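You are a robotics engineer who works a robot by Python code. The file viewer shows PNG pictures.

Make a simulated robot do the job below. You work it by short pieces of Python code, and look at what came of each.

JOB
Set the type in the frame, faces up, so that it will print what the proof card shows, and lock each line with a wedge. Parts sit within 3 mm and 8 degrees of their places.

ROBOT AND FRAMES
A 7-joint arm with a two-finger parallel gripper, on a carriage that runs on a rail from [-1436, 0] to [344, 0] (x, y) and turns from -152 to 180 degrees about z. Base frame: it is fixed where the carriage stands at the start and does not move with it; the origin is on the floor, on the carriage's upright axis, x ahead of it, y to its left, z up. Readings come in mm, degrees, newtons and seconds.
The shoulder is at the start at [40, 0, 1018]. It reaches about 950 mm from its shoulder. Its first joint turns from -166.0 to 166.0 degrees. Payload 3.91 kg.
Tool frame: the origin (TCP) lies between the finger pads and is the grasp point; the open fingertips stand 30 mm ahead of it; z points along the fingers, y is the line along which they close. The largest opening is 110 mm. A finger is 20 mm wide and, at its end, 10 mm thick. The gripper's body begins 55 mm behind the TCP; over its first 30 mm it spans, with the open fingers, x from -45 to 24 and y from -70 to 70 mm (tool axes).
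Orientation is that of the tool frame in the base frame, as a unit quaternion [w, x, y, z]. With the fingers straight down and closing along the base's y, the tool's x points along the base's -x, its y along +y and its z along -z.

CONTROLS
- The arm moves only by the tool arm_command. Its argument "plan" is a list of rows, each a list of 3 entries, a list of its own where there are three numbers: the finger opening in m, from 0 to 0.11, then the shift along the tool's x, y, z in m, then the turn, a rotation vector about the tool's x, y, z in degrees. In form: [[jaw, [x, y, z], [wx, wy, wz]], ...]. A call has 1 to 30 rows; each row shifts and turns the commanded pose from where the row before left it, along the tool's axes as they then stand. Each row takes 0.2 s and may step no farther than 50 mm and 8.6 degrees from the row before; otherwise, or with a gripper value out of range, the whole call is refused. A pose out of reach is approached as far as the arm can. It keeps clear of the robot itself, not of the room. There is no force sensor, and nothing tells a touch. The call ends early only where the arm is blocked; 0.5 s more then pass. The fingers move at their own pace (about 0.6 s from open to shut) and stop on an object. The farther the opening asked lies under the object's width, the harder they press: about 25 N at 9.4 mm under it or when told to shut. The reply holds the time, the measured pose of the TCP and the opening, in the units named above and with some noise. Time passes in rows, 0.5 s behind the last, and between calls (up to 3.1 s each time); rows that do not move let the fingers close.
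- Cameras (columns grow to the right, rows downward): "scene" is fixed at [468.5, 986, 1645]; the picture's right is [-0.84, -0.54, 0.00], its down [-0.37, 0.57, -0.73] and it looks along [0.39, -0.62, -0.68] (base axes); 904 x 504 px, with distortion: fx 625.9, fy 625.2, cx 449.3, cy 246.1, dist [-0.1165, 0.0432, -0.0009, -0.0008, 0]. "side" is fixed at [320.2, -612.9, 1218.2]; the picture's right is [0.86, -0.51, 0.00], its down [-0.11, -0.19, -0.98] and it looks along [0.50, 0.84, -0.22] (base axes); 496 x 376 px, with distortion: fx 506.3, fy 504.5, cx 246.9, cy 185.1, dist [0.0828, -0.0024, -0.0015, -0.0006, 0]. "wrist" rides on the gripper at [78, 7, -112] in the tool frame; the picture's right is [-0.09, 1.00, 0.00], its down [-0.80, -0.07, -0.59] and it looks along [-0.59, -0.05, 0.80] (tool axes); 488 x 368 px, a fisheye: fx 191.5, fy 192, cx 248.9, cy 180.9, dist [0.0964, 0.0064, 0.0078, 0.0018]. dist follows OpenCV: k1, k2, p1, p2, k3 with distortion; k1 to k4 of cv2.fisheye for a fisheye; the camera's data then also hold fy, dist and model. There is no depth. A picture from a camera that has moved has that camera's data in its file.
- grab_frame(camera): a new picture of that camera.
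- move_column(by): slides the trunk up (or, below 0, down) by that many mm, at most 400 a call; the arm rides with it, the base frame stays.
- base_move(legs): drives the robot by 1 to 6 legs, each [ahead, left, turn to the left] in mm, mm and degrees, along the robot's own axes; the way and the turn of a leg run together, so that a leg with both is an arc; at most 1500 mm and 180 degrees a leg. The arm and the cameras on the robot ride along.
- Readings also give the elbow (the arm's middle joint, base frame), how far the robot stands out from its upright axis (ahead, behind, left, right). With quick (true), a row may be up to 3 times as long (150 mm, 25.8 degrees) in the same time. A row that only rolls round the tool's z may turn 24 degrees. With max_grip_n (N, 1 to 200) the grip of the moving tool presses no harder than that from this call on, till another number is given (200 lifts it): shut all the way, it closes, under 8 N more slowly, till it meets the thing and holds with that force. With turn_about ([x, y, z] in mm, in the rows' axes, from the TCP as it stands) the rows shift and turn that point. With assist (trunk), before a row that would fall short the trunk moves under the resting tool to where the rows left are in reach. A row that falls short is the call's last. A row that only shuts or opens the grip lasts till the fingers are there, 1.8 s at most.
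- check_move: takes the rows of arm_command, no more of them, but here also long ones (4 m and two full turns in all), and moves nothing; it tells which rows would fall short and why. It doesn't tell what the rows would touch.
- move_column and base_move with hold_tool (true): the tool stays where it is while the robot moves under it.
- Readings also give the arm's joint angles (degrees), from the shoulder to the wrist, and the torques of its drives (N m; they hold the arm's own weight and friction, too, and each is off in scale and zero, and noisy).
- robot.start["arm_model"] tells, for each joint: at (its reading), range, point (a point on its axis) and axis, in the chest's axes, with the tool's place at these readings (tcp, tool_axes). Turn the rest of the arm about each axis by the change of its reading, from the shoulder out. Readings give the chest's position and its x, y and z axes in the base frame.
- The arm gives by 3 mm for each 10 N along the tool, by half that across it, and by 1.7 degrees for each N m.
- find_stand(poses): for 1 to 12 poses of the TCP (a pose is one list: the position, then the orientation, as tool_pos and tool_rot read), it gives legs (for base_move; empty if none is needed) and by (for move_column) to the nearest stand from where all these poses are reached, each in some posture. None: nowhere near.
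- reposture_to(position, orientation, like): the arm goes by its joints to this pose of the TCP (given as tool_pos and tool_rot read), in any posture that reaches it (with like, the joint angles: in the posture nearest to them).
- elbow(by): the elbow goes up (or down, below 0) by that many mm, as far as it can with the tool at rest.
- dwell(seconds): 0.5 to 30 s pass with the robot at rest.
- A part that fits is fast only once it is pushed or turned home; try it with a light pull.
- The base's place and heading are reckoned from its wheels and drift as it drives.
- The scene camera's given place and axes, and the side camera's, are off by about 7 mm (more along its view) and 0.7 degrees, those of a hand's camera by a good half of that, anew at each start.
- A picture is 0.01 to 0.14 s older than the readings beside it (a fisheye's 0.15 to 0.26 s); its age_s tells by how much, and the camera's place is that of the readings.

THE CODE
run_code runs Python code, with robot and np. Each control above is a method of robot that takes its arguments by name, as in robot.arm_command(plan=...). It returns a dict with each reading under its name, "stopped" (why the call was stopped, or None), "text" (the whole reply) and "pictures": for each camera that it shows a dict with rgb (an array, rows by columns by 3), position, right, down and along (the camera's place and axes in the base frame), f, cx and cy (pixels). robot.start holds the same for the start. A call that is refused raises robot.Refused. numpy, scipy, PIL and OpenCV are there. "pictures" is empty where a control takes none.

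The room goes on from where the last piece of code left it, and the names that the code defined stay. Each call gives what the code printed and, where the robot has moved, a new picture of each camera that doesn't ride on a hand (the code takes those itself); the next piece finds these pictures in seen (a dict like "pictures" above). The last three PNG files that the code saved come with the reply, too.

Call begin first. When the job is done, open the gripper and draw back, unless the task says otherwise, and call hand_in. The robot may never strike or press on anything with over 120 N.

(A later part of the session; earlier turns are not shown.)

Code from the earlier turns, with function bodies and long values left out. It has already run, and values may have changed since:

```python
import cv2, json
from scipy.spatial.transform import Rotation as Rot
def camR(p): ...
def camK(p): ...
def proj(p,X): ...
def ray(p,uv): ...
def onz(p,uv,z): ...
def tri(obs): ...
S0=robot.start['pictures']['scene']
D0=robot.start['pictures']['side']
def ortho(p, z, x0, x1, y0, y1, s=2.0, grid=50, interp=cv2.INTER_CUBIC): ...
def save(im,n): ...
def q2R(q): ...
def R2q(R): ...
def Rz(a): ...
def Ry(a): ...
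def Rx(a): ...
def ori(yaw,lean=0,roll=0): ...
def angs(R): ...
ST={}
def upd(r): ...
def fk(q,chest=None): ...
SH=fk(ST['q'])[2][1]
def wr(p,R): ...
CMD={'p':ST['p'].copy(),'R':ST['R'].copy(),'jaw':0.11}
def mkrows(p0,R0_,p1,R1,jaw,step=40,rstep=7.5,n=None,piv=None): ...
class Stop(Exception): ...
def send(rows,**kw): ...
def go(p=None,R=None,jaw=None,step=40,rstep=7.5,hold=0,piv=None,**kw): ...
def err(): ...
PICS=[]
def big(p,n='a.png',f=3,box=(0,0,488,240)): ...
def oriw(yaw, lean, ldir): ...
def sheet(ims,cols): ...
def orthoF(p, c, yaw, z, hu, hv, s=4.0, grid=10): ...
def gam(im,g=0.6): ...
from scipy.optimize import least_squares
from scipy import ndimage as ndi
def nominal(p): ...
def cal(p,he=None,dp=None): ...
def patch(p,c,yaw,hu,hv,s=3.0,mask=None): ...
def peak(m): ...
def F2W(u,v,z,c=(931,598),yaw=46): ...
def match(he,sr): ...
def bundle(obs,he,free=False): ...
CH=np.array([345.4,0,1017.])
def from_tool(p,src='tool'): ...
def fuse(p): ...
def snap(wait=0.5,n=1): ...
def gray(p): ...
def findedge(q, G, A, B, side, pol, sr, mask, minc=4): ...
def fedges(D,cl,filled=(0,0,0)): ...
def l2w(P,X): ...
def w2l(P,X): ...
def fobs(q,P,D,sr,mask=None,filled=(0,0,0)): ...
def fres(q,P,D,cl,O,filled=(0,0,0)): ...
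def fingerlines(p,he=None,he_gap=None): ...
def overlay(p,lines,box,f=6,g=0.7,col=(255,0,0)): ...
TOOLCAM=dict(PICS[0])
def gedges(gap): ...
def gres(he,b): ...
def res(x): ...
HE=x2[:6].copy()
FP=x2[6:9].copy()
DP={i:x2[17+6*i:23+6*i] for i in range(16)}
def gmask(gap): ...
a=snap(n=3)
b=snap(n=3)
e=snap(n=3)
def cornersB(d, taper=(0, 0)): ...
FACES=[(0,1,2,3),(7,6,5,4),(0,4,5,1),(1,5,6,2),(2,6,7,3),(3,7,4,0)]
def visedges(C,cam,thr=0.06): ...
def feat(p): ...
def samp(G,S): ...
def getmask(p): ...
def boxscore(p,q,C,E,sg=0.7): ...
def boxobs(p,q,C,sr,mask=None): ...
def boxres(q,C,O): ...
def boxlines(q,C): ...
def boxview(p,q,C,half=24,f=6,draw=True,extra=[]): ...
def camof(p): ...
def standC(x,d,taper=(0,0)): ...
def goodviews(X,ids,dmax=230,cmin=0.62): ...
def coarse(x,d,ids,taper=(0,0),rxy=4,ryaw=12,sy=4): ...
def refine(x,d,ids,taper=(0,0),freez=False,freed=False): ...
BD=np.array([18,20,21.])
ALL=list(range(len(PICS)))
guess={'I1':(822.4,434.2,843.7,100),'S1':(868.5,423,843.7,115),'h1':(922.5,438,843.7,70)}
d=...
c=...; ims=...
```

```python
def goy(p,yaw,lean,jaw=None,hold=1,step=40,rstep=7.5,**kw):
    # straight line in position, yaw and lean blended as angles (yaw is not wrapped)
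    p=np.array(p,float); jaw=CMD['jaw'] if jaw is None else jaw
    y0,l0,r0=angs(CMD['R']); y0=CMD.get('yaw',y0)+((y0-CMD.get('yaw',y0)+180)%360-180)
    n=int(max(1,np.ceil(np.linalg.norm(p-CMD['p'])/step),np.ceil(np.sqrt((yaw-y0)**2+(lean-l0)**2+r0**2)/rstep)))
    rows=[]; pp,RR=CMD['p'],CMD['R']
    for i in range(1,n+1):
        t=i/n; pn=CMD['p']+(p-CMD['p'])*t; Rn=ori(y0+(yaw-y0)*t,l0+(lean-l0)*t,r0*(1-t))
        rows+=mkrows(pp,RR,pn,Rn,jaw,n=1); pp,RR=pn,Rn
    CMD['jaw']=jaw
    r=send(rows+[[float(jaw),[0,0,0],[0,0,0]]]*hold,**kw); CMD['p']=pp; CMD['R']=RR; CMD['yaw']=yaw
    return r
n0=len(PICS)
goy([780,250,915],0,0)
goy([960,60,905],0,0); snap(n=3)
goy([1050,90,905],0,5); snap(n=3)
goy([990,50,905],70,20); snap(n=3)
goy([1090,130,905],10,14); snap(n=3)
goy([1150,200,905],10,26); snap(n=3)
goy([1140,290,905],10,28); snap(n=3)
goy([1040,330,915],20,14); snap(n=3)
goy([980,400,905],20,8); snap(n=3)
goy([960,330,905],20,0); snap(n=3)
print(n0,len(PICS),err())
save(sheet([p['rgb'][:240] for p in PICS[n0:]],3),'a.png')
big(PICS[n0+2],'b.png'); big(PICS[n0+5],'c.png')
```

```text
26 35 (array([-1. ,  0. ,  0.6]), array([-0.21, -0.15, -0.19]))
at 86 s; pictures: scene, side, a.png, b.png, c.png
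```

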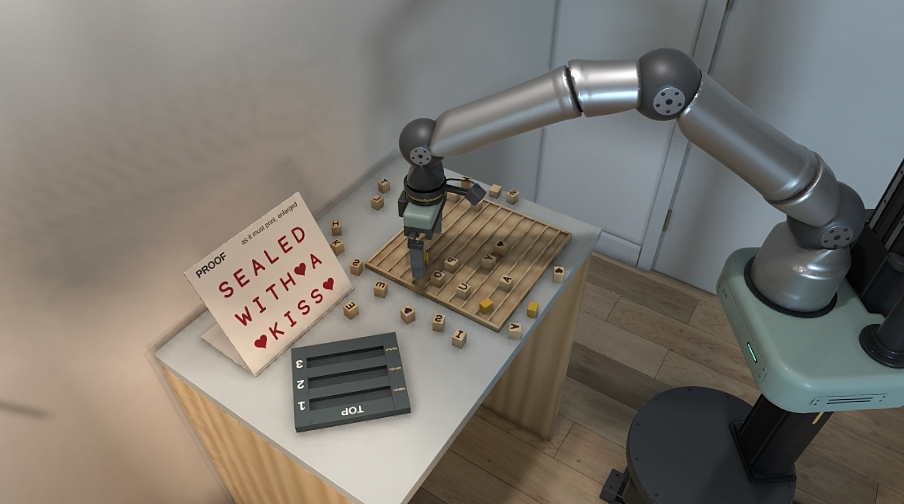

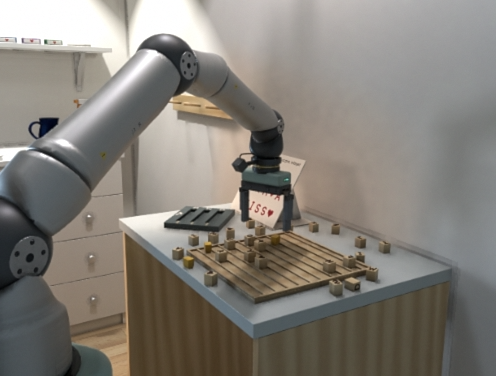

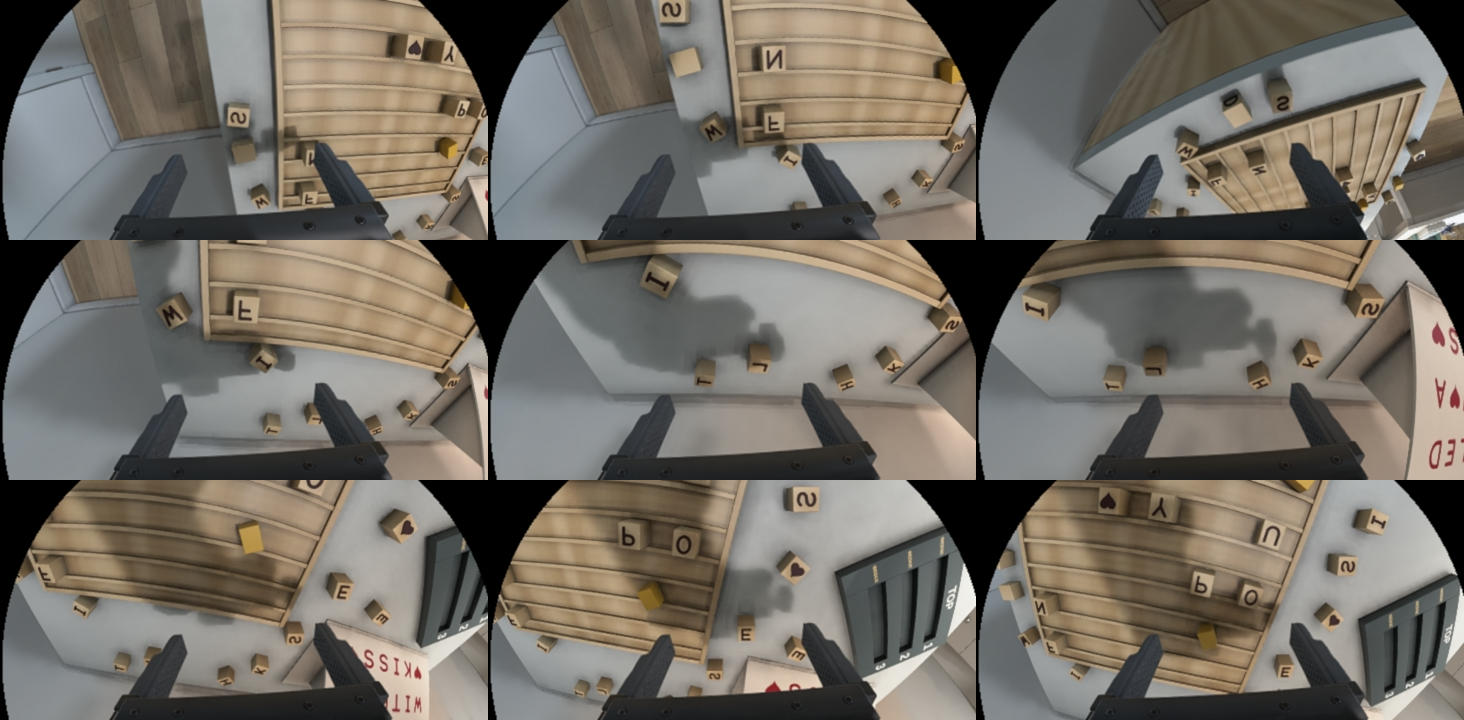

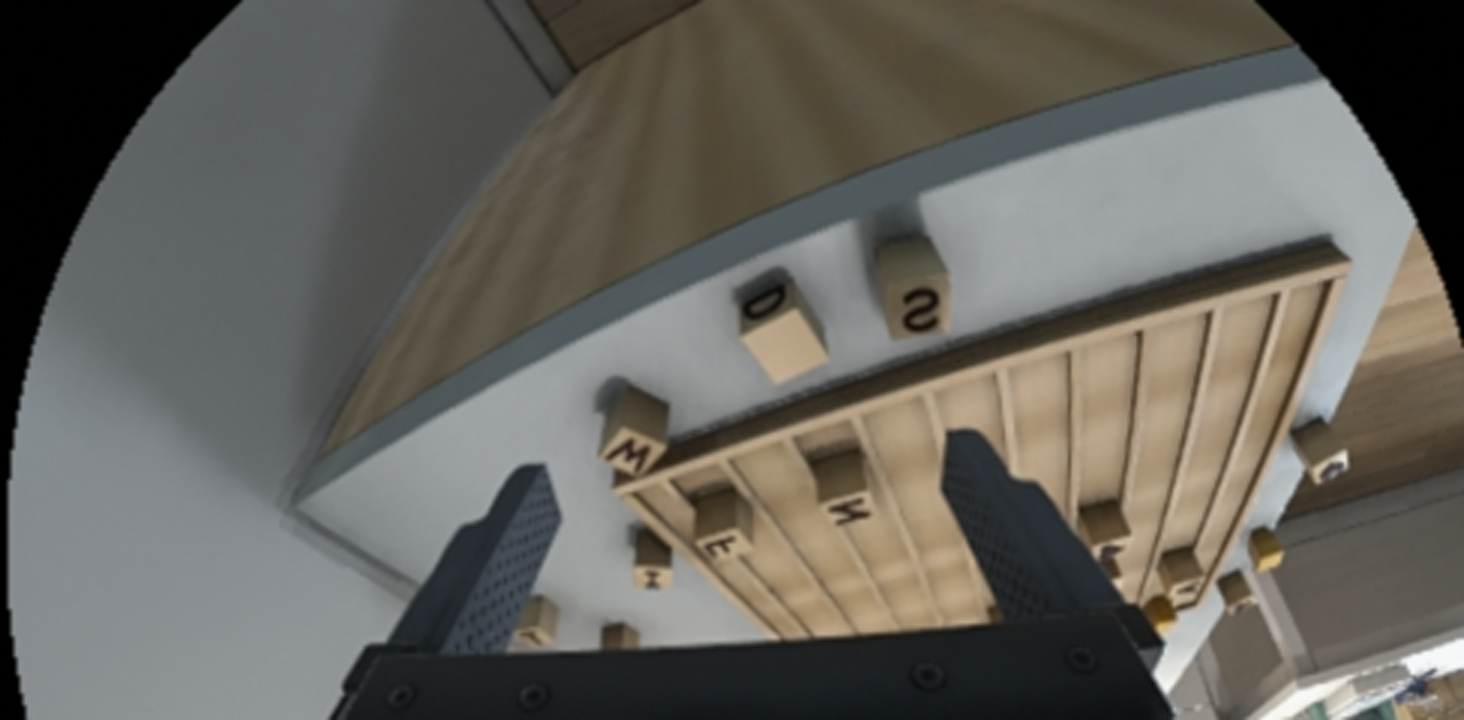

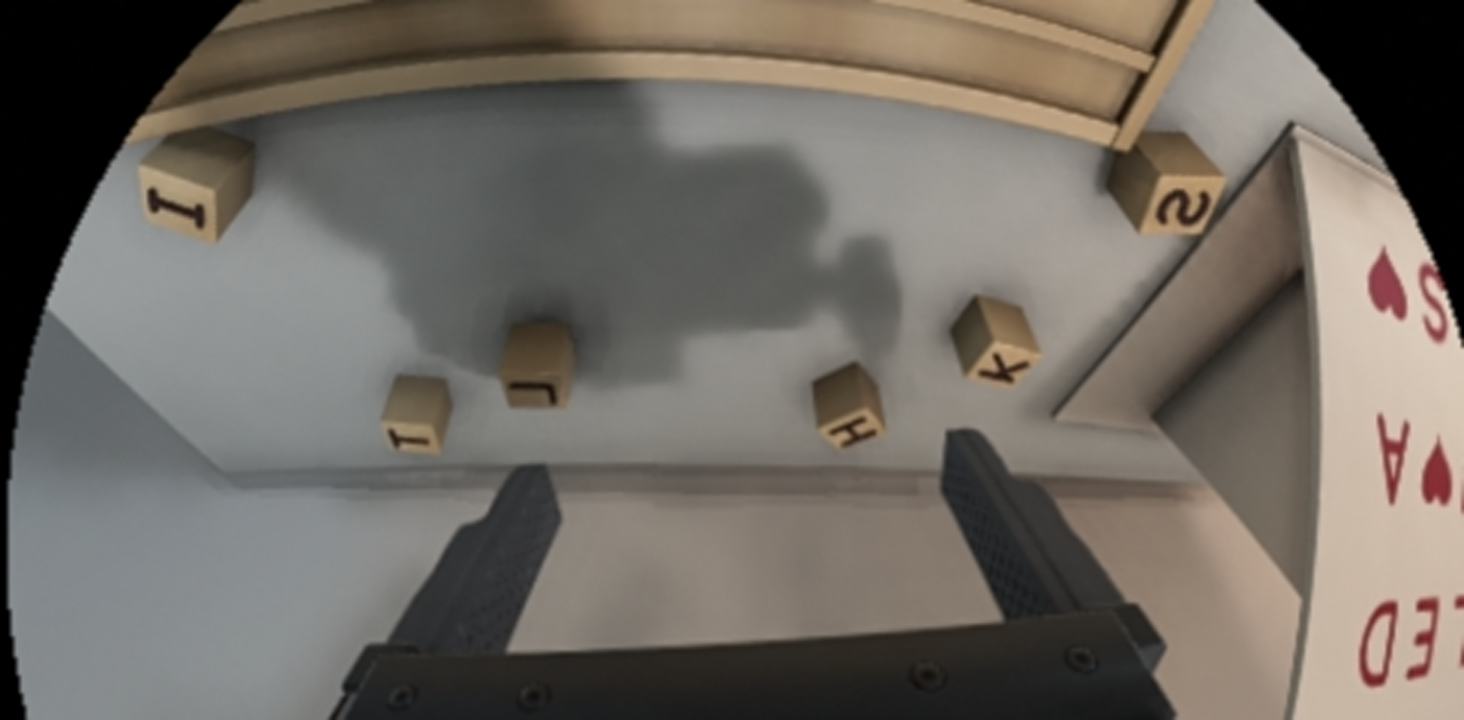

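```python
BD=np.array([17.8,19.8,22.]); ZT=842.7; ZTR=851.7
def px(i,u,v,z,f=3): return onz(camof(PICS[i]),np.array([u,v])/f-0.33,z)[0]
G0={'I1':((822.5,433.6,ZT),97),'S1':((870.1,423.6,ZT),111),'h1':(px(4,895,358,ZT),70),'E1':(px(4,745,490,ZT),110),'E2':(px(4,865,552,ZT),-100),
'S2':(px(31,1183,207,ZT),115),'K':(px(31,1005,368,ZT),-120),'H':(px(31,852,432,ZT),55),'L':(px(31,536,392,ZT),-90),'T':(px(31,412,440,ZT),-90),'I2':(px(31,178,205,ZT),135),
'W':(px(2,383,238,ZT),-150),'S3':(px(1,577,320,ZT),105),'h2':(px(1,1102,195,ZTR),0),'A1':(px(22,315,137,ZTR),0),'A2':(px(23,885,385,ZT),-150),'h3':(px(23,366,162,ZT),120)}
ALL=list(range(len(PICS)))
ims=[]
for n,(c,a) in G0.items():
    c=np.array(c); ids=goodviews(c,ALL,250,0.5)
    ids=sorted(ids,key=lambda i:np.linalg.norm(camof(PICS[i])['position']-c)**2/(camof(PICS[i])['position']-c)[2])[:4]
    print(n,c,ids)
    im=gam(orthoF(camof(PICS[ids[0]]),c[:2],0,c[2],20,20,6,0)); cv2.putText(im,n,(5,20),0,0.7,(255,0,0),2); ims.append(im)
save(sheet(ims,6),'a.png')
```

```text
I1 [822.5 433.6 842.7] [22, 21, 8, 12]
S1 [870.1 423.6 842.7] [4, 22, 21, 34]
h1 [923.69 438.06 842.7 ] [33, 4, 13, 34]
E1 [1000.34  415.67  842.7 ] [33, 32, 4, 3]
E2 [1012.07  481.68  842.7 ] []
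Traceback (most recent call last):
  File "code20", line 13, in <module>
    im=gam(orthoF(camof(PICS[ids[0]]),c[:2],0,c[2],20,20,6,0)); cv2.putText(im,n,(5,20),0,0.7,(255,0,0),2); ims.append(im)
                             ~~~^^^
IndexError: list index out of range
at 86 s; pictures: none, as the robot has not moved
```

```python
def bestviews(c,ids,k=4):
    c=np.array(c[:3]); o=goodviews(c,ids,280,0.4)
    return sorted(o,key=lambda i:np.linalg.norm(camof(PICS[i])['position']-c)**2/(camof(PICS[i])['position']-c)[2])[:k]
ims=[]
for n,(c,a) in G0.items():
    c=np.array(c); ids=bestviews(c,ALL)
    print(n,c,ids)
    im=gam(orthoF(camof(PICS[ids[0]]),c[:2],0,c[2],20,20,6,0)); cv2.putText(im,n,(5,20),0,0.7,(255,0,0),2); ims.append(im)
save(sheet(ims,6),'a.png')
```

```text
I1 [822.5 433.6 842.7] [22, 21, 8, 12]
S1 [870.1 423.6 842.7] [4, 22, 21, 34]
h1 [923.69 438.06 842.7 ] [33, 4, 13, 34]
E1 [1000.34  415.67  842.7 ] [33, 32, 4, 3]
E2 [1012.07  481.68  842.7 ] [32, 11, 4, 3]
S2 [1073.29  397.25  842.7 ] [31, 32, 3, 33]
K [1140.68  375.43  842.7 ] [31, 32, 30]
H [1179.52  332.72  842.7 ] [31, 3, 30]
L [1160.07  224.3   842.7 ] [30, 31, 2]
T [1184.88  170.65  842.7 ] [30, 29, 31, 3]
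I2 [1081.29  145.41  842.7 ] [30, 29, 2, 3]
W [1042.08   66.77  842.7 ] [29, 27, 2, 28]
S3 [935.36  52.75 842.7 ] [26, 28, 1]
h2 [872.37 212.13 851.7 ] [34, 24, 1, 26]
A1 [816.95 287.07 851.7 ] [24, 22, 0]
A2 [754.37 368.25 842.7 ] [23, 25, 24]
h3 [751.34 208.57 842.7 ] [0, 23]
at 86 s; pictures: a.png
```

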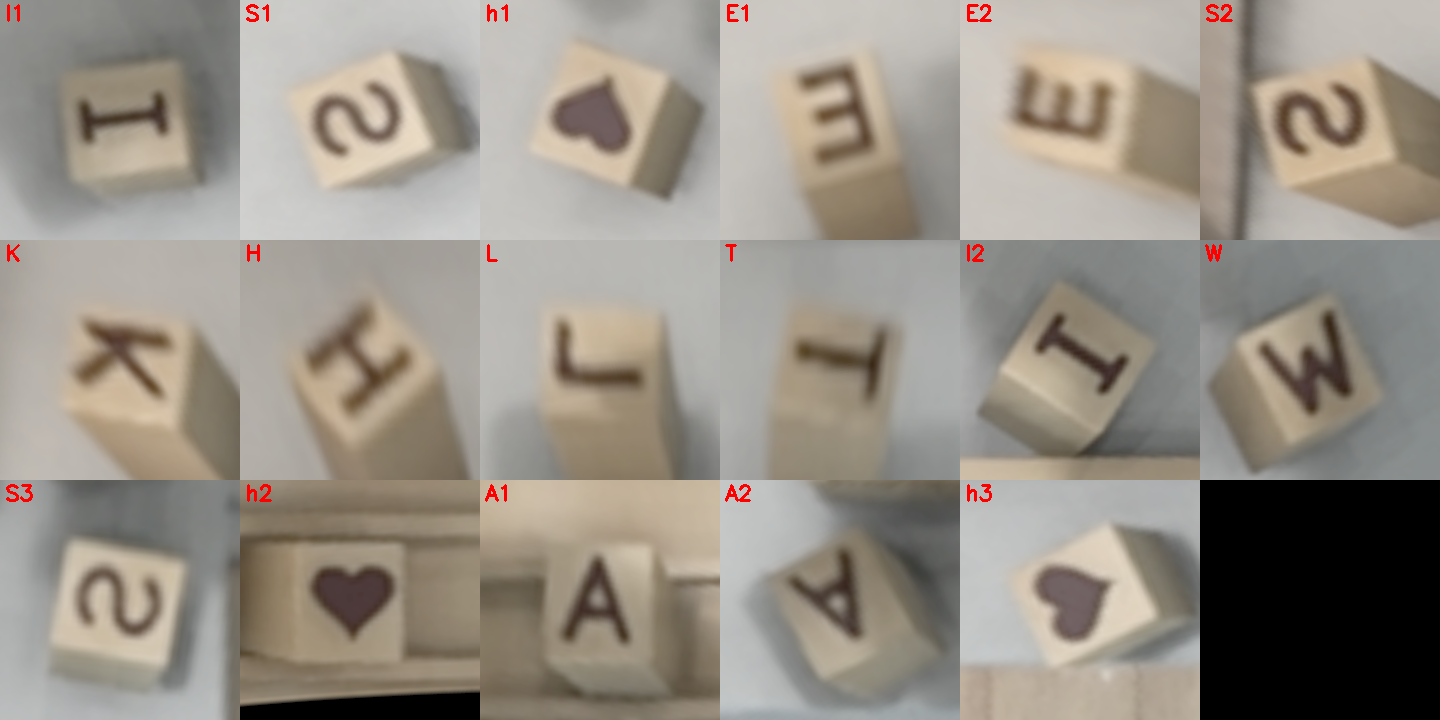

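```python
TOPS={'I1':97,'S1':111,'h1':158,'E1':14,'E2':-100,'S2':110,'K':85,'H':42,'L':-92,'T':-97,'I2':56,'W':28,'S3':-8,'h2':0,'A1':0,'A2':-150,'h3':115}
B={}; ims=[]; ims2=[]
for n,(c,a) in G0.items():
    ids=bestviews(c,ALL,3)
    x=coarse([*c,TOPS[n]],BD,ids,rxy=3,ryaw=6,sy=3)
    x,_,_,k,rms=refine(x,BD,bestviews(c,ALL,4)); B[n]=x; print(n,x,k,round(rms,2))
    im=gam(orthoF(camof(PICS[ids[0]]),x[:2],x[3],x[2]+0.7,14,14,8,0)); cv2.putText(im,n,(5,20),0,0.7,(255,0,0),2); ims.append(im)
    ims2.append(boxview(PICS[ids[0]],camof(PICS[ids[0]]),standC(x,BD),20))
save(sheet(ims,6),'a.png'); save(sheet(ims2,6),'b.png')
```

```text
I1 [822.42 433.54 842.7   97.01] 69 0.35
S1 [870.2  423.69 842.7  109.63] 64 0.36
h1 [925.22 437.92 842.7  158.84] 63 0.28
E1 [1000.72  416.27  842.7    15.05] 67 0.36
E2 [1013.73  483.64  842.7   -99.9 ] 68 0.28
S2 [1073.11  395.97  842.7   103.97] 65 0.33
K [1139.99  374.04  842.7    80.64] 54 0.3
H [1177.98  333.17  842.7    38.4 ] 47 0.62
L [1159.82  223.59  842.7   -92.99] 49 0.33
T [1183.15  171.19  842.7  -102.23] 66 0.27
I2 [1081.67  145.62  842.7    57.08] 61 0.36
W [1041.05   67.57  842.7    29.06] 68 0.34
S3 [935.42  52.24 842.7   -9.24] 38 0.49
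h2 [870.65 211.96 851.7    5.68] 50 0.48
A1 [816.73 283.61 851.7   -2.2 ] 42 0.47
A2 [ 753.74  368.87  842.7  -151.84] 50 0.37
h3 [751.81 208.34 842.7  116.2 ] 32 0.25
at 86 s; pictures: a.png, b.png
```

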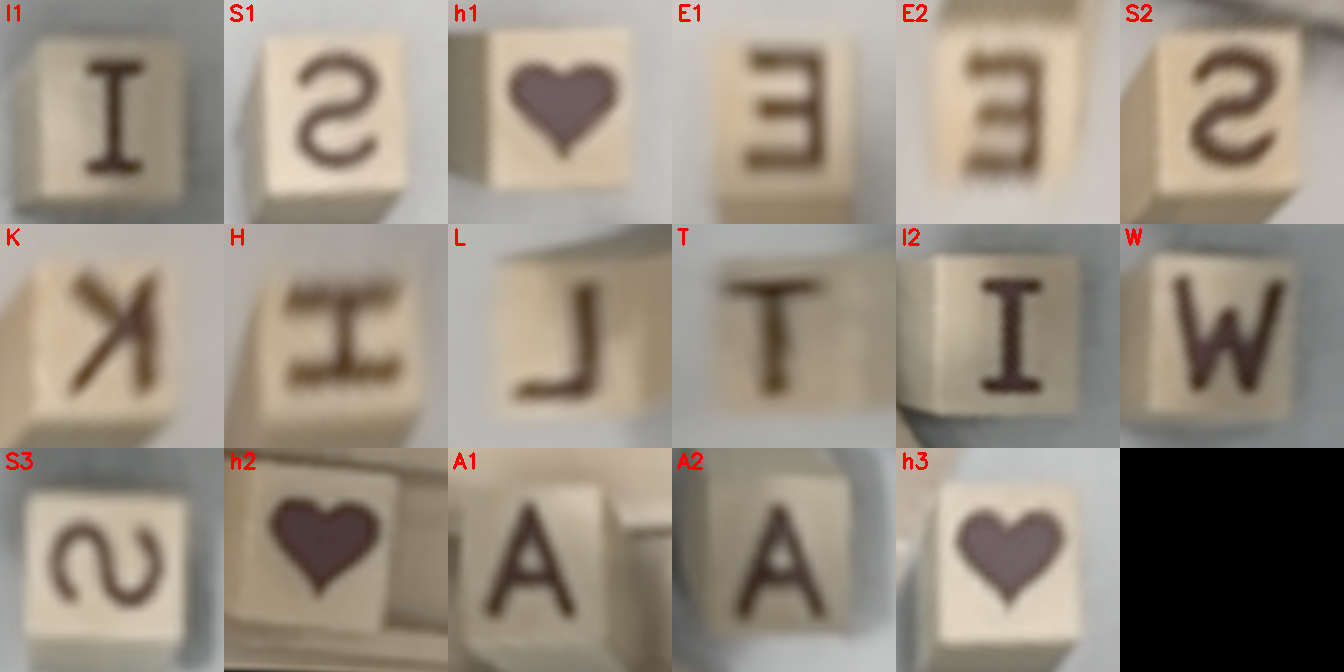

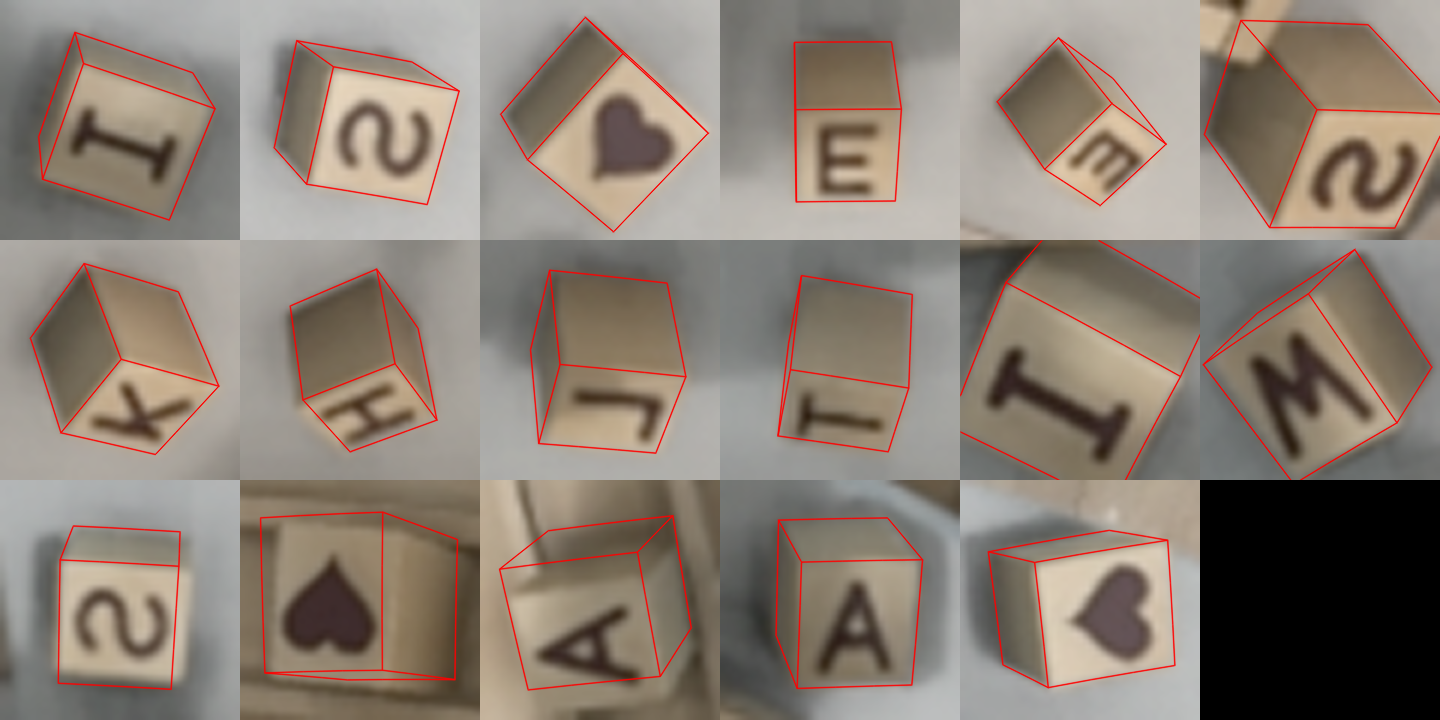

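```python
for n,a in(('H',128.4),('S3',80.8)):
    x=B[n].copy(); x[3]=a; ids=bestviews(x,ALL,4); x=coarse(x,BD,ids[:3],rxy=2,ryaw=3,sy=3); B[n],_,_,k,rms=refine(x,BD,ids); print(n,B[n],k,rms)
B['h2']=np.array([872.5,210.4,ZTR,0]); B['A1']=np.array([817,287,ZTR,0.])
# scene camera from block faces (pixels read off the 3x crop)
sc={'I1':(868,583),'S1':(808,535),'h1':(714,511),'E1':(632,435),'E2':(541,496),'S2':(559,367),'K':(502,307),'H':(498,250),'L':(621,175),'T':(642,124),'I2':(779,153),'W':(888,118),'S3':(1028,158),'A2':(1034,559),'h3':(1166,391)}
U=np.array([np.array(v)/3-0.33+[170,140] for v in sc.values()]); X=np.array([B[n][:3]+[0,0,.7] for n in sc])
s=least_squares(lambda h:np.r_[(proj(cal(S0,h),X)-U).ravel()/0.4,h[:3]/7,h[3:]/0.7],np.zeros(6)); HS=s.x; print(HS,np.abs(proj(cal(S0,HS),X)-U).mean())
SC=cal(S0,HS)
def c3(u,v): return np.array([u,v])/3-0.33
def s3(u,v): return c3(u,v)+[170,140]
print('card base',onz(SC,[s3(258,708),s3(552,447),s3(95,592)],823))
print('base from wrist',px(31,1295,125,824),px(31,1055,415,823),px(3,1160,272,824),px(4,740,545,824))
print('table far',px(31,228,470,821),px(31,700,462,821),px(31,1100,478,821),onz(SC,[s3(700,38),s3(1293,268),(156,356)],821))
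sd={'h3':(403,570),'A2':(271,478),'I1':(333,423),'S3':(904,605),'W':(1047,556),'T':(1097,450),'L':(1002,430),'H':(902,380),'K':(814,374),'h1':(482,396),'S1':(412,418)}
U=np.array([np.array(v)/4-0.375+[110,130] for v in sd.values()]); X=np.array([B[n][:3]+[0,0,.7] for n in sd])
s=least_squares(lambda h:np.r_[(proj(cal(D0,h),X)-U).ravel()/0.5,h[:3]/7,h[3:]/0.7],np.zeros(6)); HD=s.x; print(HD,np.abs(proj(cal(D0,HD),X)-U).mean())
DC=cal(D0,HD)
def d4(u,v): return np.array([u,v])/4-0.375+[110,130]
print(tri([(SC,s3(385,154)),(DC,d4(785,122))])); print(tri([(SC,s3(40,398)),(DC,d4(600,76))]))
print('tray',onz(SC,[s3(586,370),s3(842,138),s3(1206,282),s3(986,566)],833))
save(cv2.resize(seen['scene']['rgb'][90:320,340:560],None,fx=4,fy=4,interpolation=cv2.INTER_CUBIC),'a.png')
save(cv2.resize(seen['side']['rgb'][90:260,190:360],None,fx=5,fy=5,interpolation=cv2.INTER_CUBIC),'b.png')
```

```text
H [1177.92  332.61  842.7   130.28] 48 0.31342679936849654
S3 [934.69  53.06 842.7   79.48] 49 0.4235796495173224
[-8.16 -3.91 -4.31 -0.07  0.57  0.57] 0.18662040108486905
card base [[1056.6   674.    823.  ]
 [1047.86  436.77  823.  ]
 [1193.22  670.53  823.  ]]
base from wrist [1048.38  433.36  824.  ] [1185.66  429.47  823.  ] [1047.91  434.07  824.  ] [1048.84  435.06  824.  ]
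table far [1233.25   37.38  821.  ] [1233.56  278.96  821.  ] [1236.44  491.53  821.  ] [[1233.82   35.19  821.  ]
 [ 739.02   33.26  821.  ]
 [1227.54  741.56  821.  ]]
[ 7.08 -2.27 -2.4  -0.36 -0.62  0.31] 0.23500755680277957
(array([1152.85,  430.93,  999.82]), [array([-0.2, -0.5]), array([-0.2,  0.3])])
(array([1162.06,  671.05,  999.57]), [array([-0.3, -0.7]), array([-0.2,  0.3])])
tray [[1065.54  380.74  833.  ]
 [1062.74   94.59  833.  ]
 [ 777.95   92.13  833.  ]
 [ 778.22  380.    833.  ]]
at 86 s; pictures: a.png, b.png
```

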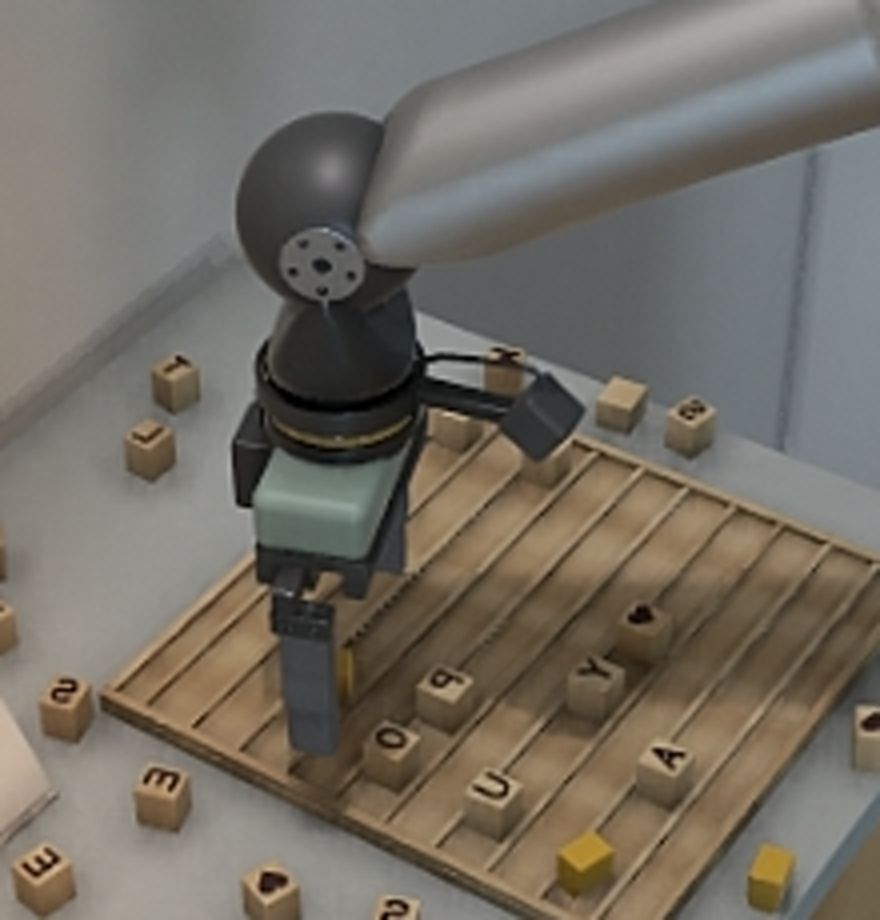

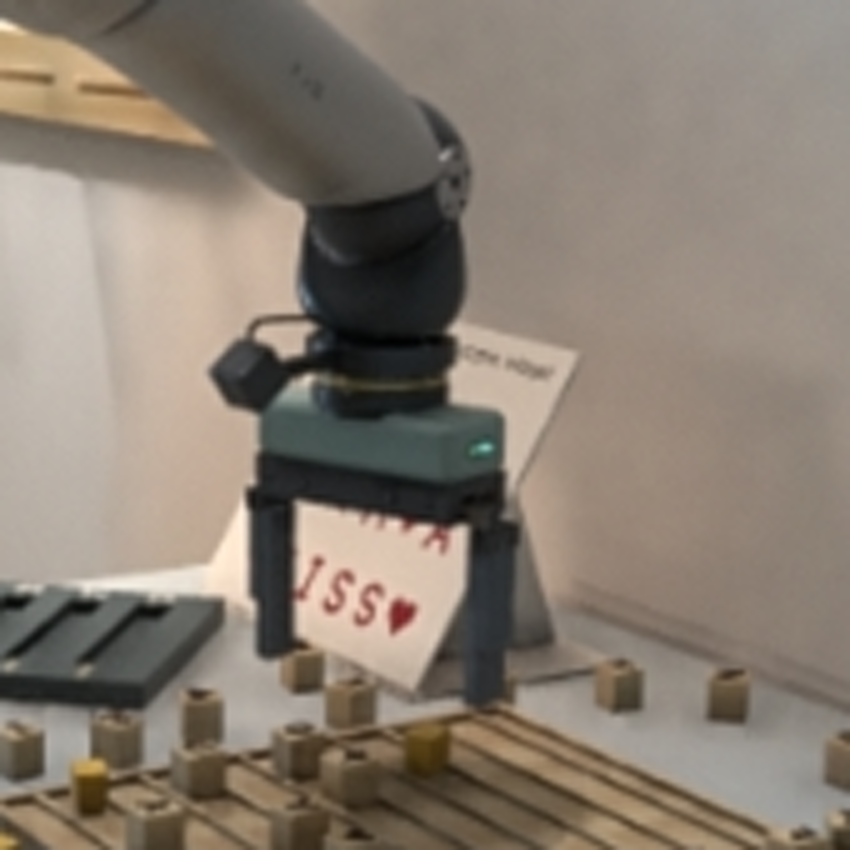

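```python
def T3(*a): return tri([(camof(PICS[i]),c3(u,v)) for i,u,v in a])
print(T3((22,698,103),(23,866,447),(24,734,569),(0,1298,327)))
print(T3((31,1128,151),(3,1031,292),(2,1187,373),(4,622,547)))
print(T3((3,178,226),(2,478,289),(1,687,563),(28,616,489)))
print(T3((0,583,120),(23,107,168),(28,1349,260)))
from scipy.spatial import ConvexHull
def hull(P): return ConvexHull(np.array(P,float)).equations
def boxpts(x0,x1,y0,y1,z0,z1,s):
    g=np.stack(np.meshgrid(*[np.linspace(a,b,max(2,int(np.ceil(abs(b-a)/s))+1)) for a,b in((x0,x1),(y0,y1),(z0,z1))],indexing='ij'),-1)
    m=np.ones(g.shape[:3],bool); m[1:-1,1:-1,1:-1]=False; return g[m]
sph=np.random.RandomState(0).randn(150,3); sph/=np.linalg.norm(sph,axis=1)[:,None]
BODY=np.vstack([boxpts(-24,24,-70,70,-105,-55,10),boxpts(-45,-24,-35,35,-125,-55,10),boxpts(-38,38,-38,38,-250,-105,15),sph*26+[87,8,-125]])
def fingerpts(gap):
    g=gap/2; P=np.vstack([boxpts(-10,10,g,g+10,5,30,2.5),boxpts(-10,10,g,g+15,-55,8,5)]); return np.vstack([P,P*[1,-1,1]])
for nm,pi,uv in [('U',4,(702,78)),('O',4,(632,262)),('P',4,(487,210)),('N',1,(776,447)),('F',2,(555,225)),('Y',22,(220,295))]:
    B[nm]=np.array([*px(pi,*uv,ZTR+.7)[:2],ZTR,0])
B['w1']=np.array([751.5,309.5,843,99.]); B['w2']=np.array([819,351,851,70.]); B['w3']=np.array([*px(3,1000,0,851)[:2],851,0]); B['w3'][:2]=onz(camof(PICS[32]),(250,55),851)[0][:2]
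B['D']=np.array([*px(28,785,340,839)[:2],839,0]); 
print({k:B[k] for k in('U','O','P','N','F','Y','w3','D')})
def obstacles(skip=()):
    O={'card':hull([(1047,432,821),(1056,675,821),(1186,428,821),(1194,671,821),(1152,429,1001),(1162,673,1001)]),
       'wall':hull(boxpts(1234,1400,-500,1500,0,2000,1e4)),'table':hull(boxpts(737,1234,32,742,780,821,1e4)),
       'tray':hull([(x_,y_,z_) for x_,y_ in TRAY for z_ in(815,ZRIM)]),'frame':hull(l2w(FP,boxpts(-86.5,86.5,-75,75,815,837.7,1e4)))}
    for n,x in B.items():
        if n not in skip: O[n]=hull(standC(x,BD if n!='D' or x[2]>841 else (24,24,18)))
    return O
def clear(p,R,gap,skip=(),O=None,k=3):
    O=obstacles(skip) if O is None else O
    out=[]
    for part,P in(('fing',fingerpts(gap)),('body',BODY)):
        W=P@R.T+p
        out+=[(round(float((W@e[:,:3].T+e[:,3]).max(1).min()),1),part,n) for n,e in O.items()]
    return sorted(out)[:k]
def grasp(c,yaw,lean,d=10,far=8.5):
    R=ori(yaw,lean); f=Rz(yaw)[:,0]; th=np.radians(abs(lean)); sg=1 if lean>=0 else -1
    x0=far-min(20*np.cos(th),d/max(np.tan(th),1e-6))
    return np.array(c[:3])+sg*x0*f-[0,0,d]-R@np.array([10.*sg,0,30]),R
```

```text
(array([778.94, 378.38, 833.15]), [array([-1.3,  1.5]), array([0.2, 1. ]), array([ 0.1, -0. ]), array([ 0.7, -1.5])])
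(array([1067.69,  381.18,  831.07]), [array([-0.2, -0.5]), array([-1.2,  0.3]), array([ 0.7, -0.8]), array([0.3, 0.8])])
(array([1067.72,   91.75,  831.33]), [array([-2. ,  0.6]), array([ 1.9, -0.6]), array([0.3, 0.1]), array([-0.6, -0.6])])
(array([779.53,  92.55, 830.32]), [array([2. , 0.4]), array([-2.5, -1.5]), array([-1.7, -0.5])])
{'U': array([871.08, 345.3 , 851.7 ,   0.  ]), 'O': array([925.01, 345.3 , 851.7 ,   0.  ]), 'P': array([924.54, 300.7 , 851.7 ,   0.  ]), 'N': array([977.52, 124.41, 851.7 ,   0.  ]), 'F': array([1033.79,  124.63,  851.7 ,    0.  ]), 'Y': array([870.56, 257.88, 851.7 ,   0.  ]), 'w3': array([976.48, 314.79, 851.  ,   0.  ]), 'D': array([974.75,  50.55, 839.  ,   0.  ])}
at 86 s; pictures: none, as the robot has not moved
```

```python
TRAY=[(778.5,92),(778.5,380),(1067.7,381.3),(1067.7,91.5)]; ZRIM=833
def wrap(a): return (a+180)%360-180
O_=None
for n in ['S1','I1','h1','h2','h3','A1','A2','S3','W','I2','S2','K','H','L','T','E1','E2']:
    x=B[n]; az=np.degrees(np.arctan2(x[1]-SH[1],x[0]-SH[0])); O_=obstacles((n,))
    for k in range(4):
        yaw=az+wrap(x[3]-90+90*k-az)
        for lean in(20,24,28,32,36,40,44):
            p,R=grasp(x,yaw,lean)
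            if wr(p,R)<733:
                if k==0 or abs(yaw-az)<60 and n in('S2','K','H','L','T','E1','E2'): print(n,'k',k,'yaw %.0f az %.0f lean %d wr %.0f'%(yaw,az,lean,wr(p,R)),clear(p,R,28,O=O_))
                break
O_=obstacles()
for v in(40,0,-40):
    print(v,[[ (l,round(wr(*grasp(l2w(FP,(53.7-18*i,v,850.7)),FP[2],l)))) for l in range(14,40) if wr(*grasp(l2w(FP,(53.7-18*i,v,850.7)),FP[2],l))<730][0] for i in range(7)], clear(*grasp(l2w(FP,(53.7,v,850.7)),FP[2],31),28,O=O_))
```

```text
S1 k 0 yaw 20 az 39 lean 20 wr 560 [(11.7, 'fing', 'table'), (13.6, 'fing', 'I1'), (15.5, 'fing', 'tray')]
I1 k 0 yaw 7 az 43 lean 20 wr 543 [(11.7, 'fing', 'table'), (22.5, 'fing', 'tray'), (27.2, 'fing', 'S1')]
h1 k 0 yaw 69 az 37 lean 20 wr 620 [(11.7, 'fing', 'table'), (14.1, 'fing', 'S1'), (24.1, 'fing', 'frame')]
h2 k 0 yaw -90 az 21 lean 20 wr 565 [(8.7, 'fing', 'tray'), (19.1, 'fing', 'Y'), (20.7, 'fing', 'table')]
h3 k 0 yaw 26 az 26 lean 20 wr 338 [(8.5, 'fing', 'tray'), (11.7, 'fing', 'table'), (53.8, 'fing', 'A1')]
A1 k 0 yaw -90 az 31 lean 20 wr 561 [(8.7, 'fing', 'tray'), (19.2, 'fing', 'Y'), (20.7, 'fing', 'table')]
A2 k 0 yaw 118 az 43 lean 20 wr 498 [(-0.3, 'fing', 'tray'), (11.7, 'fing', 'table'), (19.5, 'fing', 'w1')]
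S3 k 0 yaw -11 az 3 lean 20 wr 480 [(11.7, 'fing', 'table'), (12.4, 'fing', 'tray'), (15.3, 'fing', 'D')]
W k 0 yaw -61 az 4 lean 20 wr 635 [(2.5, 'fing', 'tray'), (11.7, 'fing', 'table'), (15.3, 'fing', 'F')]
I2 k 0 yaw -33 az 10 lean 20 wr 658 [(-0.3, 'fing', 'tray'), (6.2, 'fing', 'F'), (11.7, 'fing', 'table')]
S2 k 0 yaw 14 az 28 lean 20 wr 711 [(-0.3, 'fing', 'tray'), (7.1, 'fing', 'card'), (11.7, 'fing', 'table')]
K k 0 yaw -9 az 25 lean 36 wr 731 [(-15.3, 'body', 'card'), (11.7, 'fing', 'table'), (19.1, 'fing', 'card')]
H k 0 yaw 40 az 21 lean 36 wr 731 [(11.7, 'fing', 'table'), (13.5, 'fing', 'K'), (32.0, 'body', 'wall')]
L k 2 yaw -3 az 14 lean 20 wr 731 [(11.7, 'fing', 'table'), (13.9, 'fing', 'T'), (52.8, 'fing', 'H')]
T k 2 yaw -12 az 10 lean 24 wr 732 [(10.1, 'fing', 'L'), (11.7, 'fing', 'table'), (37.5, 'fing', 'wall')]
E1 k 1 yaw 15 az 32 lean 20 wr 661 [(8.8, 'fing', 'tray'), (11.7, 'fing', 'table'), (31.5, 'fing', 'h1')]
E2 k 2 yaw -10 az 36 lean 20 wr 732 [(11.7, 'fing', 'table'), (26.1, 'fing', 'E1'), (29.6, 'fing', 'card')]
E2 k 3 yaw 80 az 36 lean 20 wr 730 [(11.7, 'fing', 'table'), (16.9, 'fing', 'card'), (20.3, 'body', 'card')]
40 [(31, 728), (26, 728), (21, 729), (17, 726), (14, 720), (14, 702), (14, 684)] [(3.0, 'fing', 'frame'), (19.7, 'fing', 'table'), (68.6, 'body', 'frame')]
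0 [(30, 729), (25, 729), (21, 727), (16, 728), (14, 718), (14, 700), (14, 682)] [(3.0, 'fing', 'frame'), (19.7, 'fing', 'table'), (63.6, 'body', 'E2')]
-40 [(30, 730), (25, 730), (21, 727), (16, 729), (14, 719), (14, 701), (14, 683)] [(3.0, 'fing', 'frame'), (19.7, 'fing', 'table'), (49.4, 'fing', 'card')]
at 86 s; pictures: none, as the robot has not moved
```

```python
TC=cal(TOOLCAM)
def pose_now():
    a,b,_=fk(ST['q'],CH); return ST['p'],ST['R']
def zlow(p,R): return (np.array([(10,0,30),(-10,0,30)])@R.T+p)[:,2].min()
def pathclear(p0,y0,l0,p1,y1,l1,gap,skip=(),n=14):
    O=obstacles(skip); worst=(1e9,); wmax=0
    for t in np.linspace(0,1,n):
        p=p0+(p1-p0)*t; R=ori(y0+(y1-y0)*t,l0+(l1-l0)*t); c=clear(p,R,gap,O=O,k=1)[0]; worst=min(worst,c); wmax=max(wmax,wr(p,R))
    return worst,wmax
def cur(): 
    y,l,r=angs(CMD['R']); return CMD['p'],CMD['yaw']+wrap(y-CMD['yaw']),l
def travel(p,yaw,lean,jaw=None,skip=(),zs=915,via=[],minc=10,hold=1):
    # up, across at a safe height, down
    p=np.array(p,float); p0,y0,l0=cur(); jaw=CMD['jaw'] if jaw is None else jaw
    W=[(p0,y0,l0),(np.array([p0[0],p0[1],max(zs,p0[2])]),y0,l0)]+[(np.array(v[0],float),v[1],v[2]) for v in via]+[(np.array([p[0],p[1],max(zs,p[2])]),yaw,lean),(p,yaw,lean)]
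    for a,b in zip(W[1:-2],W[2:-1]):
        c,w=pathclear(*a,*b,max(jaw,CMD['jaw'])*1000,skip)
        if c[0]<minc or w>742: print('path refused',c,w,a,b); raise Stop()
    for k,b in enumerate(W[1:]):
        if np.linalg.norm(b[0]-CMD['p'])<0.01 and abs(b[1]-cur()[1])+abs(b[2]-cur()[2])<0.01 and k<len(W)-2: continue
        goy(*b,jaw=(jaw if k else None),hold=(hold if k==len(W)-2 else 0),step=35 if 0<k<len(W)-2 else 20)
def toolrel(p):
    return p['fp'],p['fR']
def inhandC(T,d=None,taper=(0,0)): return cornersB(BD if d is None else d,taper)@T[1].T+T[0]
def blockT(x): return np.array(x[:3],float),Rz(x[3]-90)
def look(n,show=None,d=None,taper=(0,0),keep=1):
    # new picture; refit the standing block n in it
    d=BD if d is None else d
    p=snap(n=2); ids=[p['id']]
    x=coarse(B[n],d,ids,taper,rxy=2,ryaw=0); x,_,_,k,rms=refine(x,d,ids,taper)
    if show is not None: show.append(boxview(p,camof(p),standC(x,d,taper),28,5))
    return p,x,k,rms
def approach(n,yaw_off,lean,d=10,jaw=0.032,up=22,far=8.5,via=[],dims=None,taper=(0,0),refit=True):
    x=B[n]; az=np.degrees(np.arctan2(x[1]-SH[1],x[0]-SH[0])); yaw=az+wrap(x[3]-90+yaw_off-az)
    g,R=grasp(x,yaw,lean,d,far); print('clear',clear(g,R,jaw*1000,(n,)),'wr',round(wr(g,R)))
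    ims=[]
    travel(g+[0,0,up],yaw,lean,jaw=0.05,skip=(n,),via=via)
    p,x1,k,rms=look(n,ims,dims,taper); print(n,'seen',x1,'diff',x1-x,k,round(rms,2))
    if refit:
        if np.linalg.norm(x1[:2]-x[:2])>3.5 or abs(x1[3]-x[3])>7 or k<7: save(sheet(ims,4),'a.png'); raise Stop()
        x=np.r_[x1[:3],(x[3]+x1[3])/2]; B[n]=x
    yaw=az+wrap(x[3]-90+yaw_off-az); g,R=grasp(x,yaw,lean,d,far)
    e=p['fp']-CMD['p']
    goy(g-e+[0,0,up-4],yaw,lean,jaw=jaw,hold=2)
    goy(g-e+[0,0,2],yaw,lean,step=7,hold=1)
    for it in range(2):
        p=snap(n=1); e=g-p['fp']; print(' off',e)
        if it==1 and np.abs(e).max()<0.7: break
        goy(CMD['p']+e,yaw,lean,hold=1)
    p=snap(n=2); ims.append(boxview(p,camof(p),standC(x,BD if dims is None else dims,taper),28,5))
    return ims
ims=approach('S1',0,31)
save(sheet(ims,4),'a.png'); big(PICS[-1],'b.png')
```

```text
clear [(11.4, 'fing', 'I1'), (11.7, 'fing', 'table'), (13.5, 'fing', 'tray')] wr 523
S1 seen [871.71 423.69 842.7  111.14] diff [1.51 0.   0.   1.5 ] 14 0.23
 off [ 0.8   0.81 -1.32]
 off [-0.21  0.37  0.05]
at 93 s; pictures: scene, side, a.png, b.png
```

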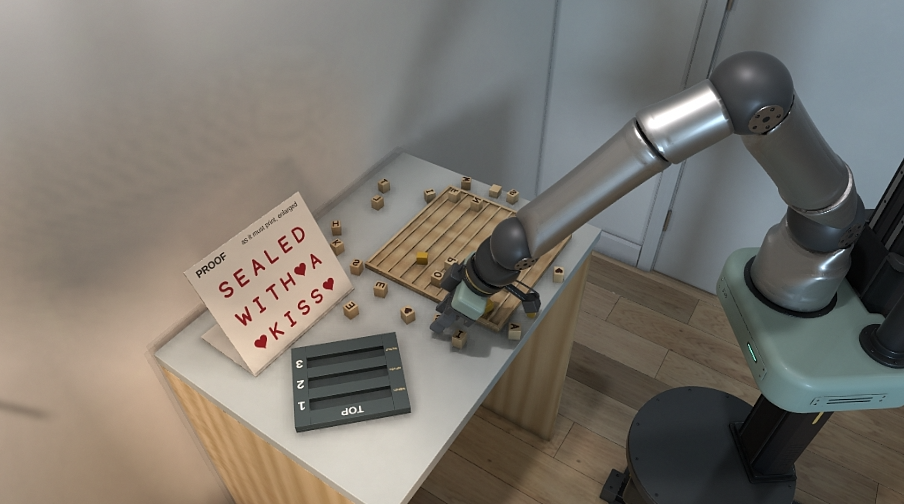

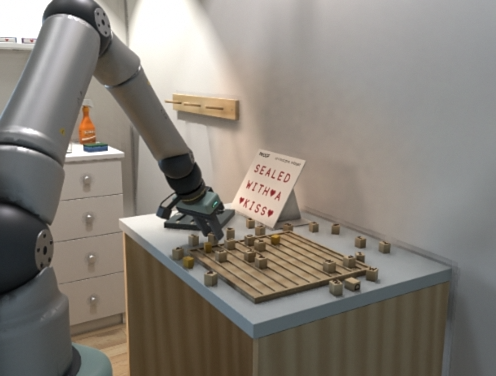

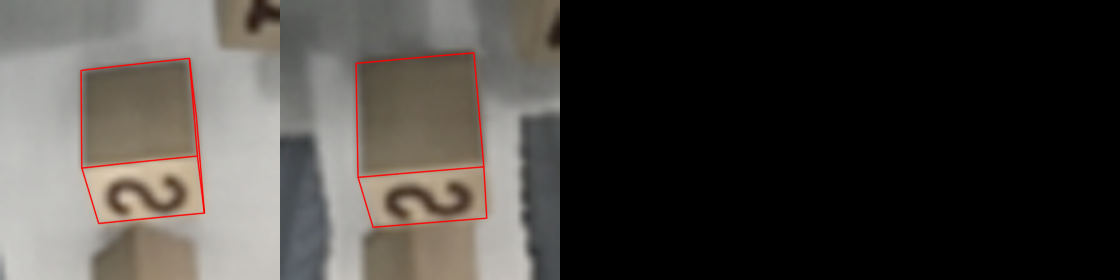

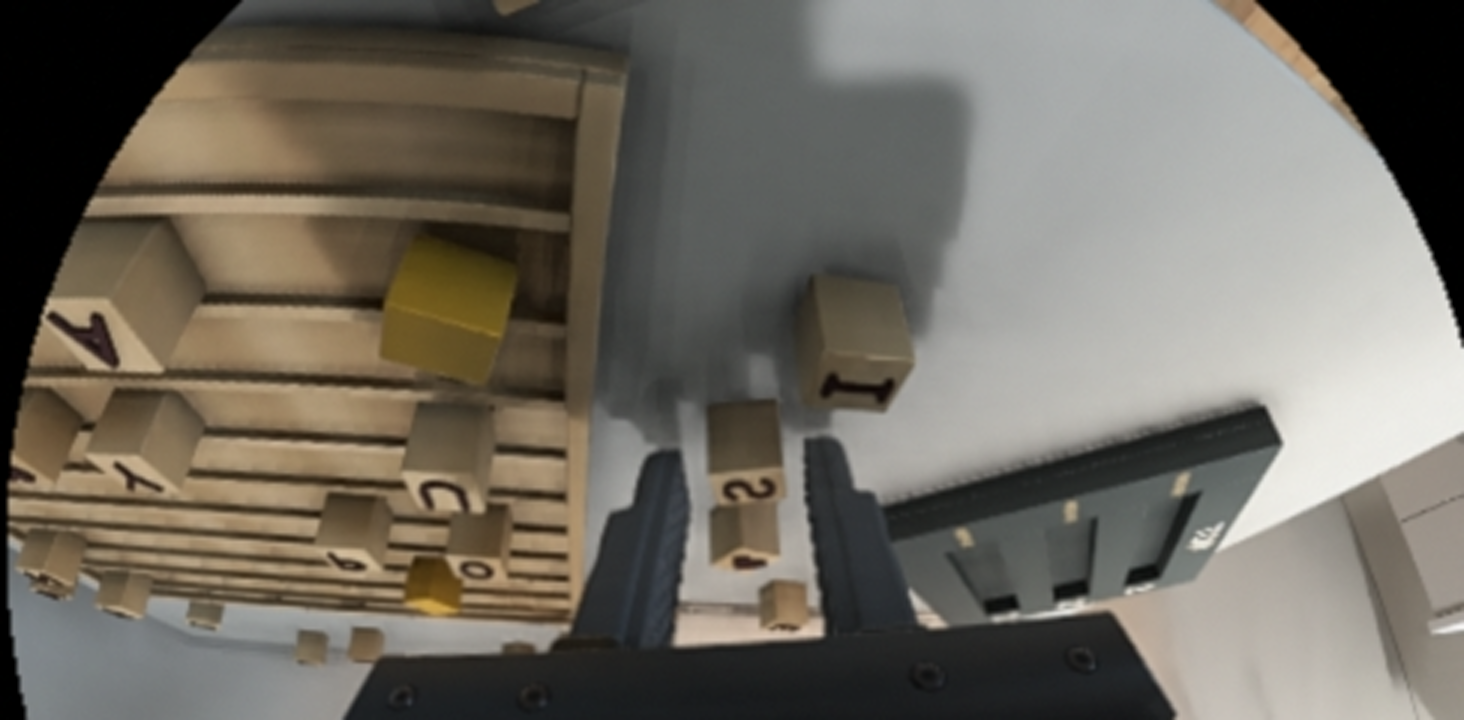

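```python
HELD={}
def handfit(p,T0,d=None,taper=(0,0),sig=(0.8,0.4,0.8,1.0,2.0,1.0),srs=(2,1.25,1.)):
    d=BD if d is None else d
    q=dict(TC); y=np.zeros(6); m=gmask(p['gap']+3.5)
    def TT(y): return T0[0]+y[:3],Rot.from_rotvec(np.radians(y[3:])).as_matrix()@T0[1]
    for sr in srs:
        O=boxobs(p,q,inhandC(TT(y),d,taper),sr,m)
        y=least_squares(lambda y:np.r_[boxres(q,inhandC(TT(y),d,taper),O)/0.3,y/np.array(sig)],y,loss='soft_l1').x
    r=boxres(q,inhandC(TT(y),d,taper),O)
    return TT(y),y,len(O),np.sqrt(np.mean(r**2)) if len(O) else 9
def grab(n,ims,force=12,dims=None,taper=(0,0),lift=25,width=None):
    d=BD if dims is None else dims
    p=PICS[-1]; x=B[n]
    x1,_,_,k,rms=refine(x,d,[p['id']],taper)
    if k>=7: x=np.r_[(x[:3]+x1[:3])/2,x[3]]
    c,Rb=blockT(x); t=p['fR'].T@(c-p['fp']); Rt=p['fR'].T@Rb
    # the pads centre and square the block
    print('in tool before closing',t)
    t[1]=0; k=np.argmax(np.abs(Rt[1,:])); ax=Rt[:,k]*np.sign(Rt[1,k]); w=np.cross(ax,[0,1,0]); Rt=Rot.from_rotvec(w).as_matrix()@Rt
    upd(robot.arm_command(plan=[[0.0,[0,0,0],[0,0,0]]]*3,max_grip_n=force)); CMD['jaw']=0.0
    g0=ST['gap']; p0,y0,l0=cur()
    goy(p0+[0,0,6],y0,l0,step=3,hold=0); goy(p0+[0,0,lift],y0,l0,step=10,hold=1)
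    p=snap(n=3); T,y,k,rms=handfit(p,(t,Rt),d,taper)
    print('gap',g0,ST['gap'],'hand fit',y,k,round(rms,2))
    ims.append(boxview(p,TC,inhandC(T,d,taper),28,5))
    HELD.clear(); HELD.update(n=n,T=T,d=d,taper=taper,T0=(t,Rt)); B.pop(n)
    if ST['gap']<10: save(sheet(ims,4),'a.png'); raise Stop()
    return ims
ims=grab('S1',ims)
save(sheet(ims,4),'a.png'); save(sheet([boxview(PICS[-1],TC,inhandC(HELD['T']),28,12,dr) for dr in(0,1)],2),'b.png')
```

```text
in tool before closing [-1.61  0.67 25.29]
gap 19.3 19.3 hand fit [ 0.19 -0.06  0.67  0.21  1.69  0.18] 11 0.24
at 97 s; pictures: scene, side, a.png, b.png
```

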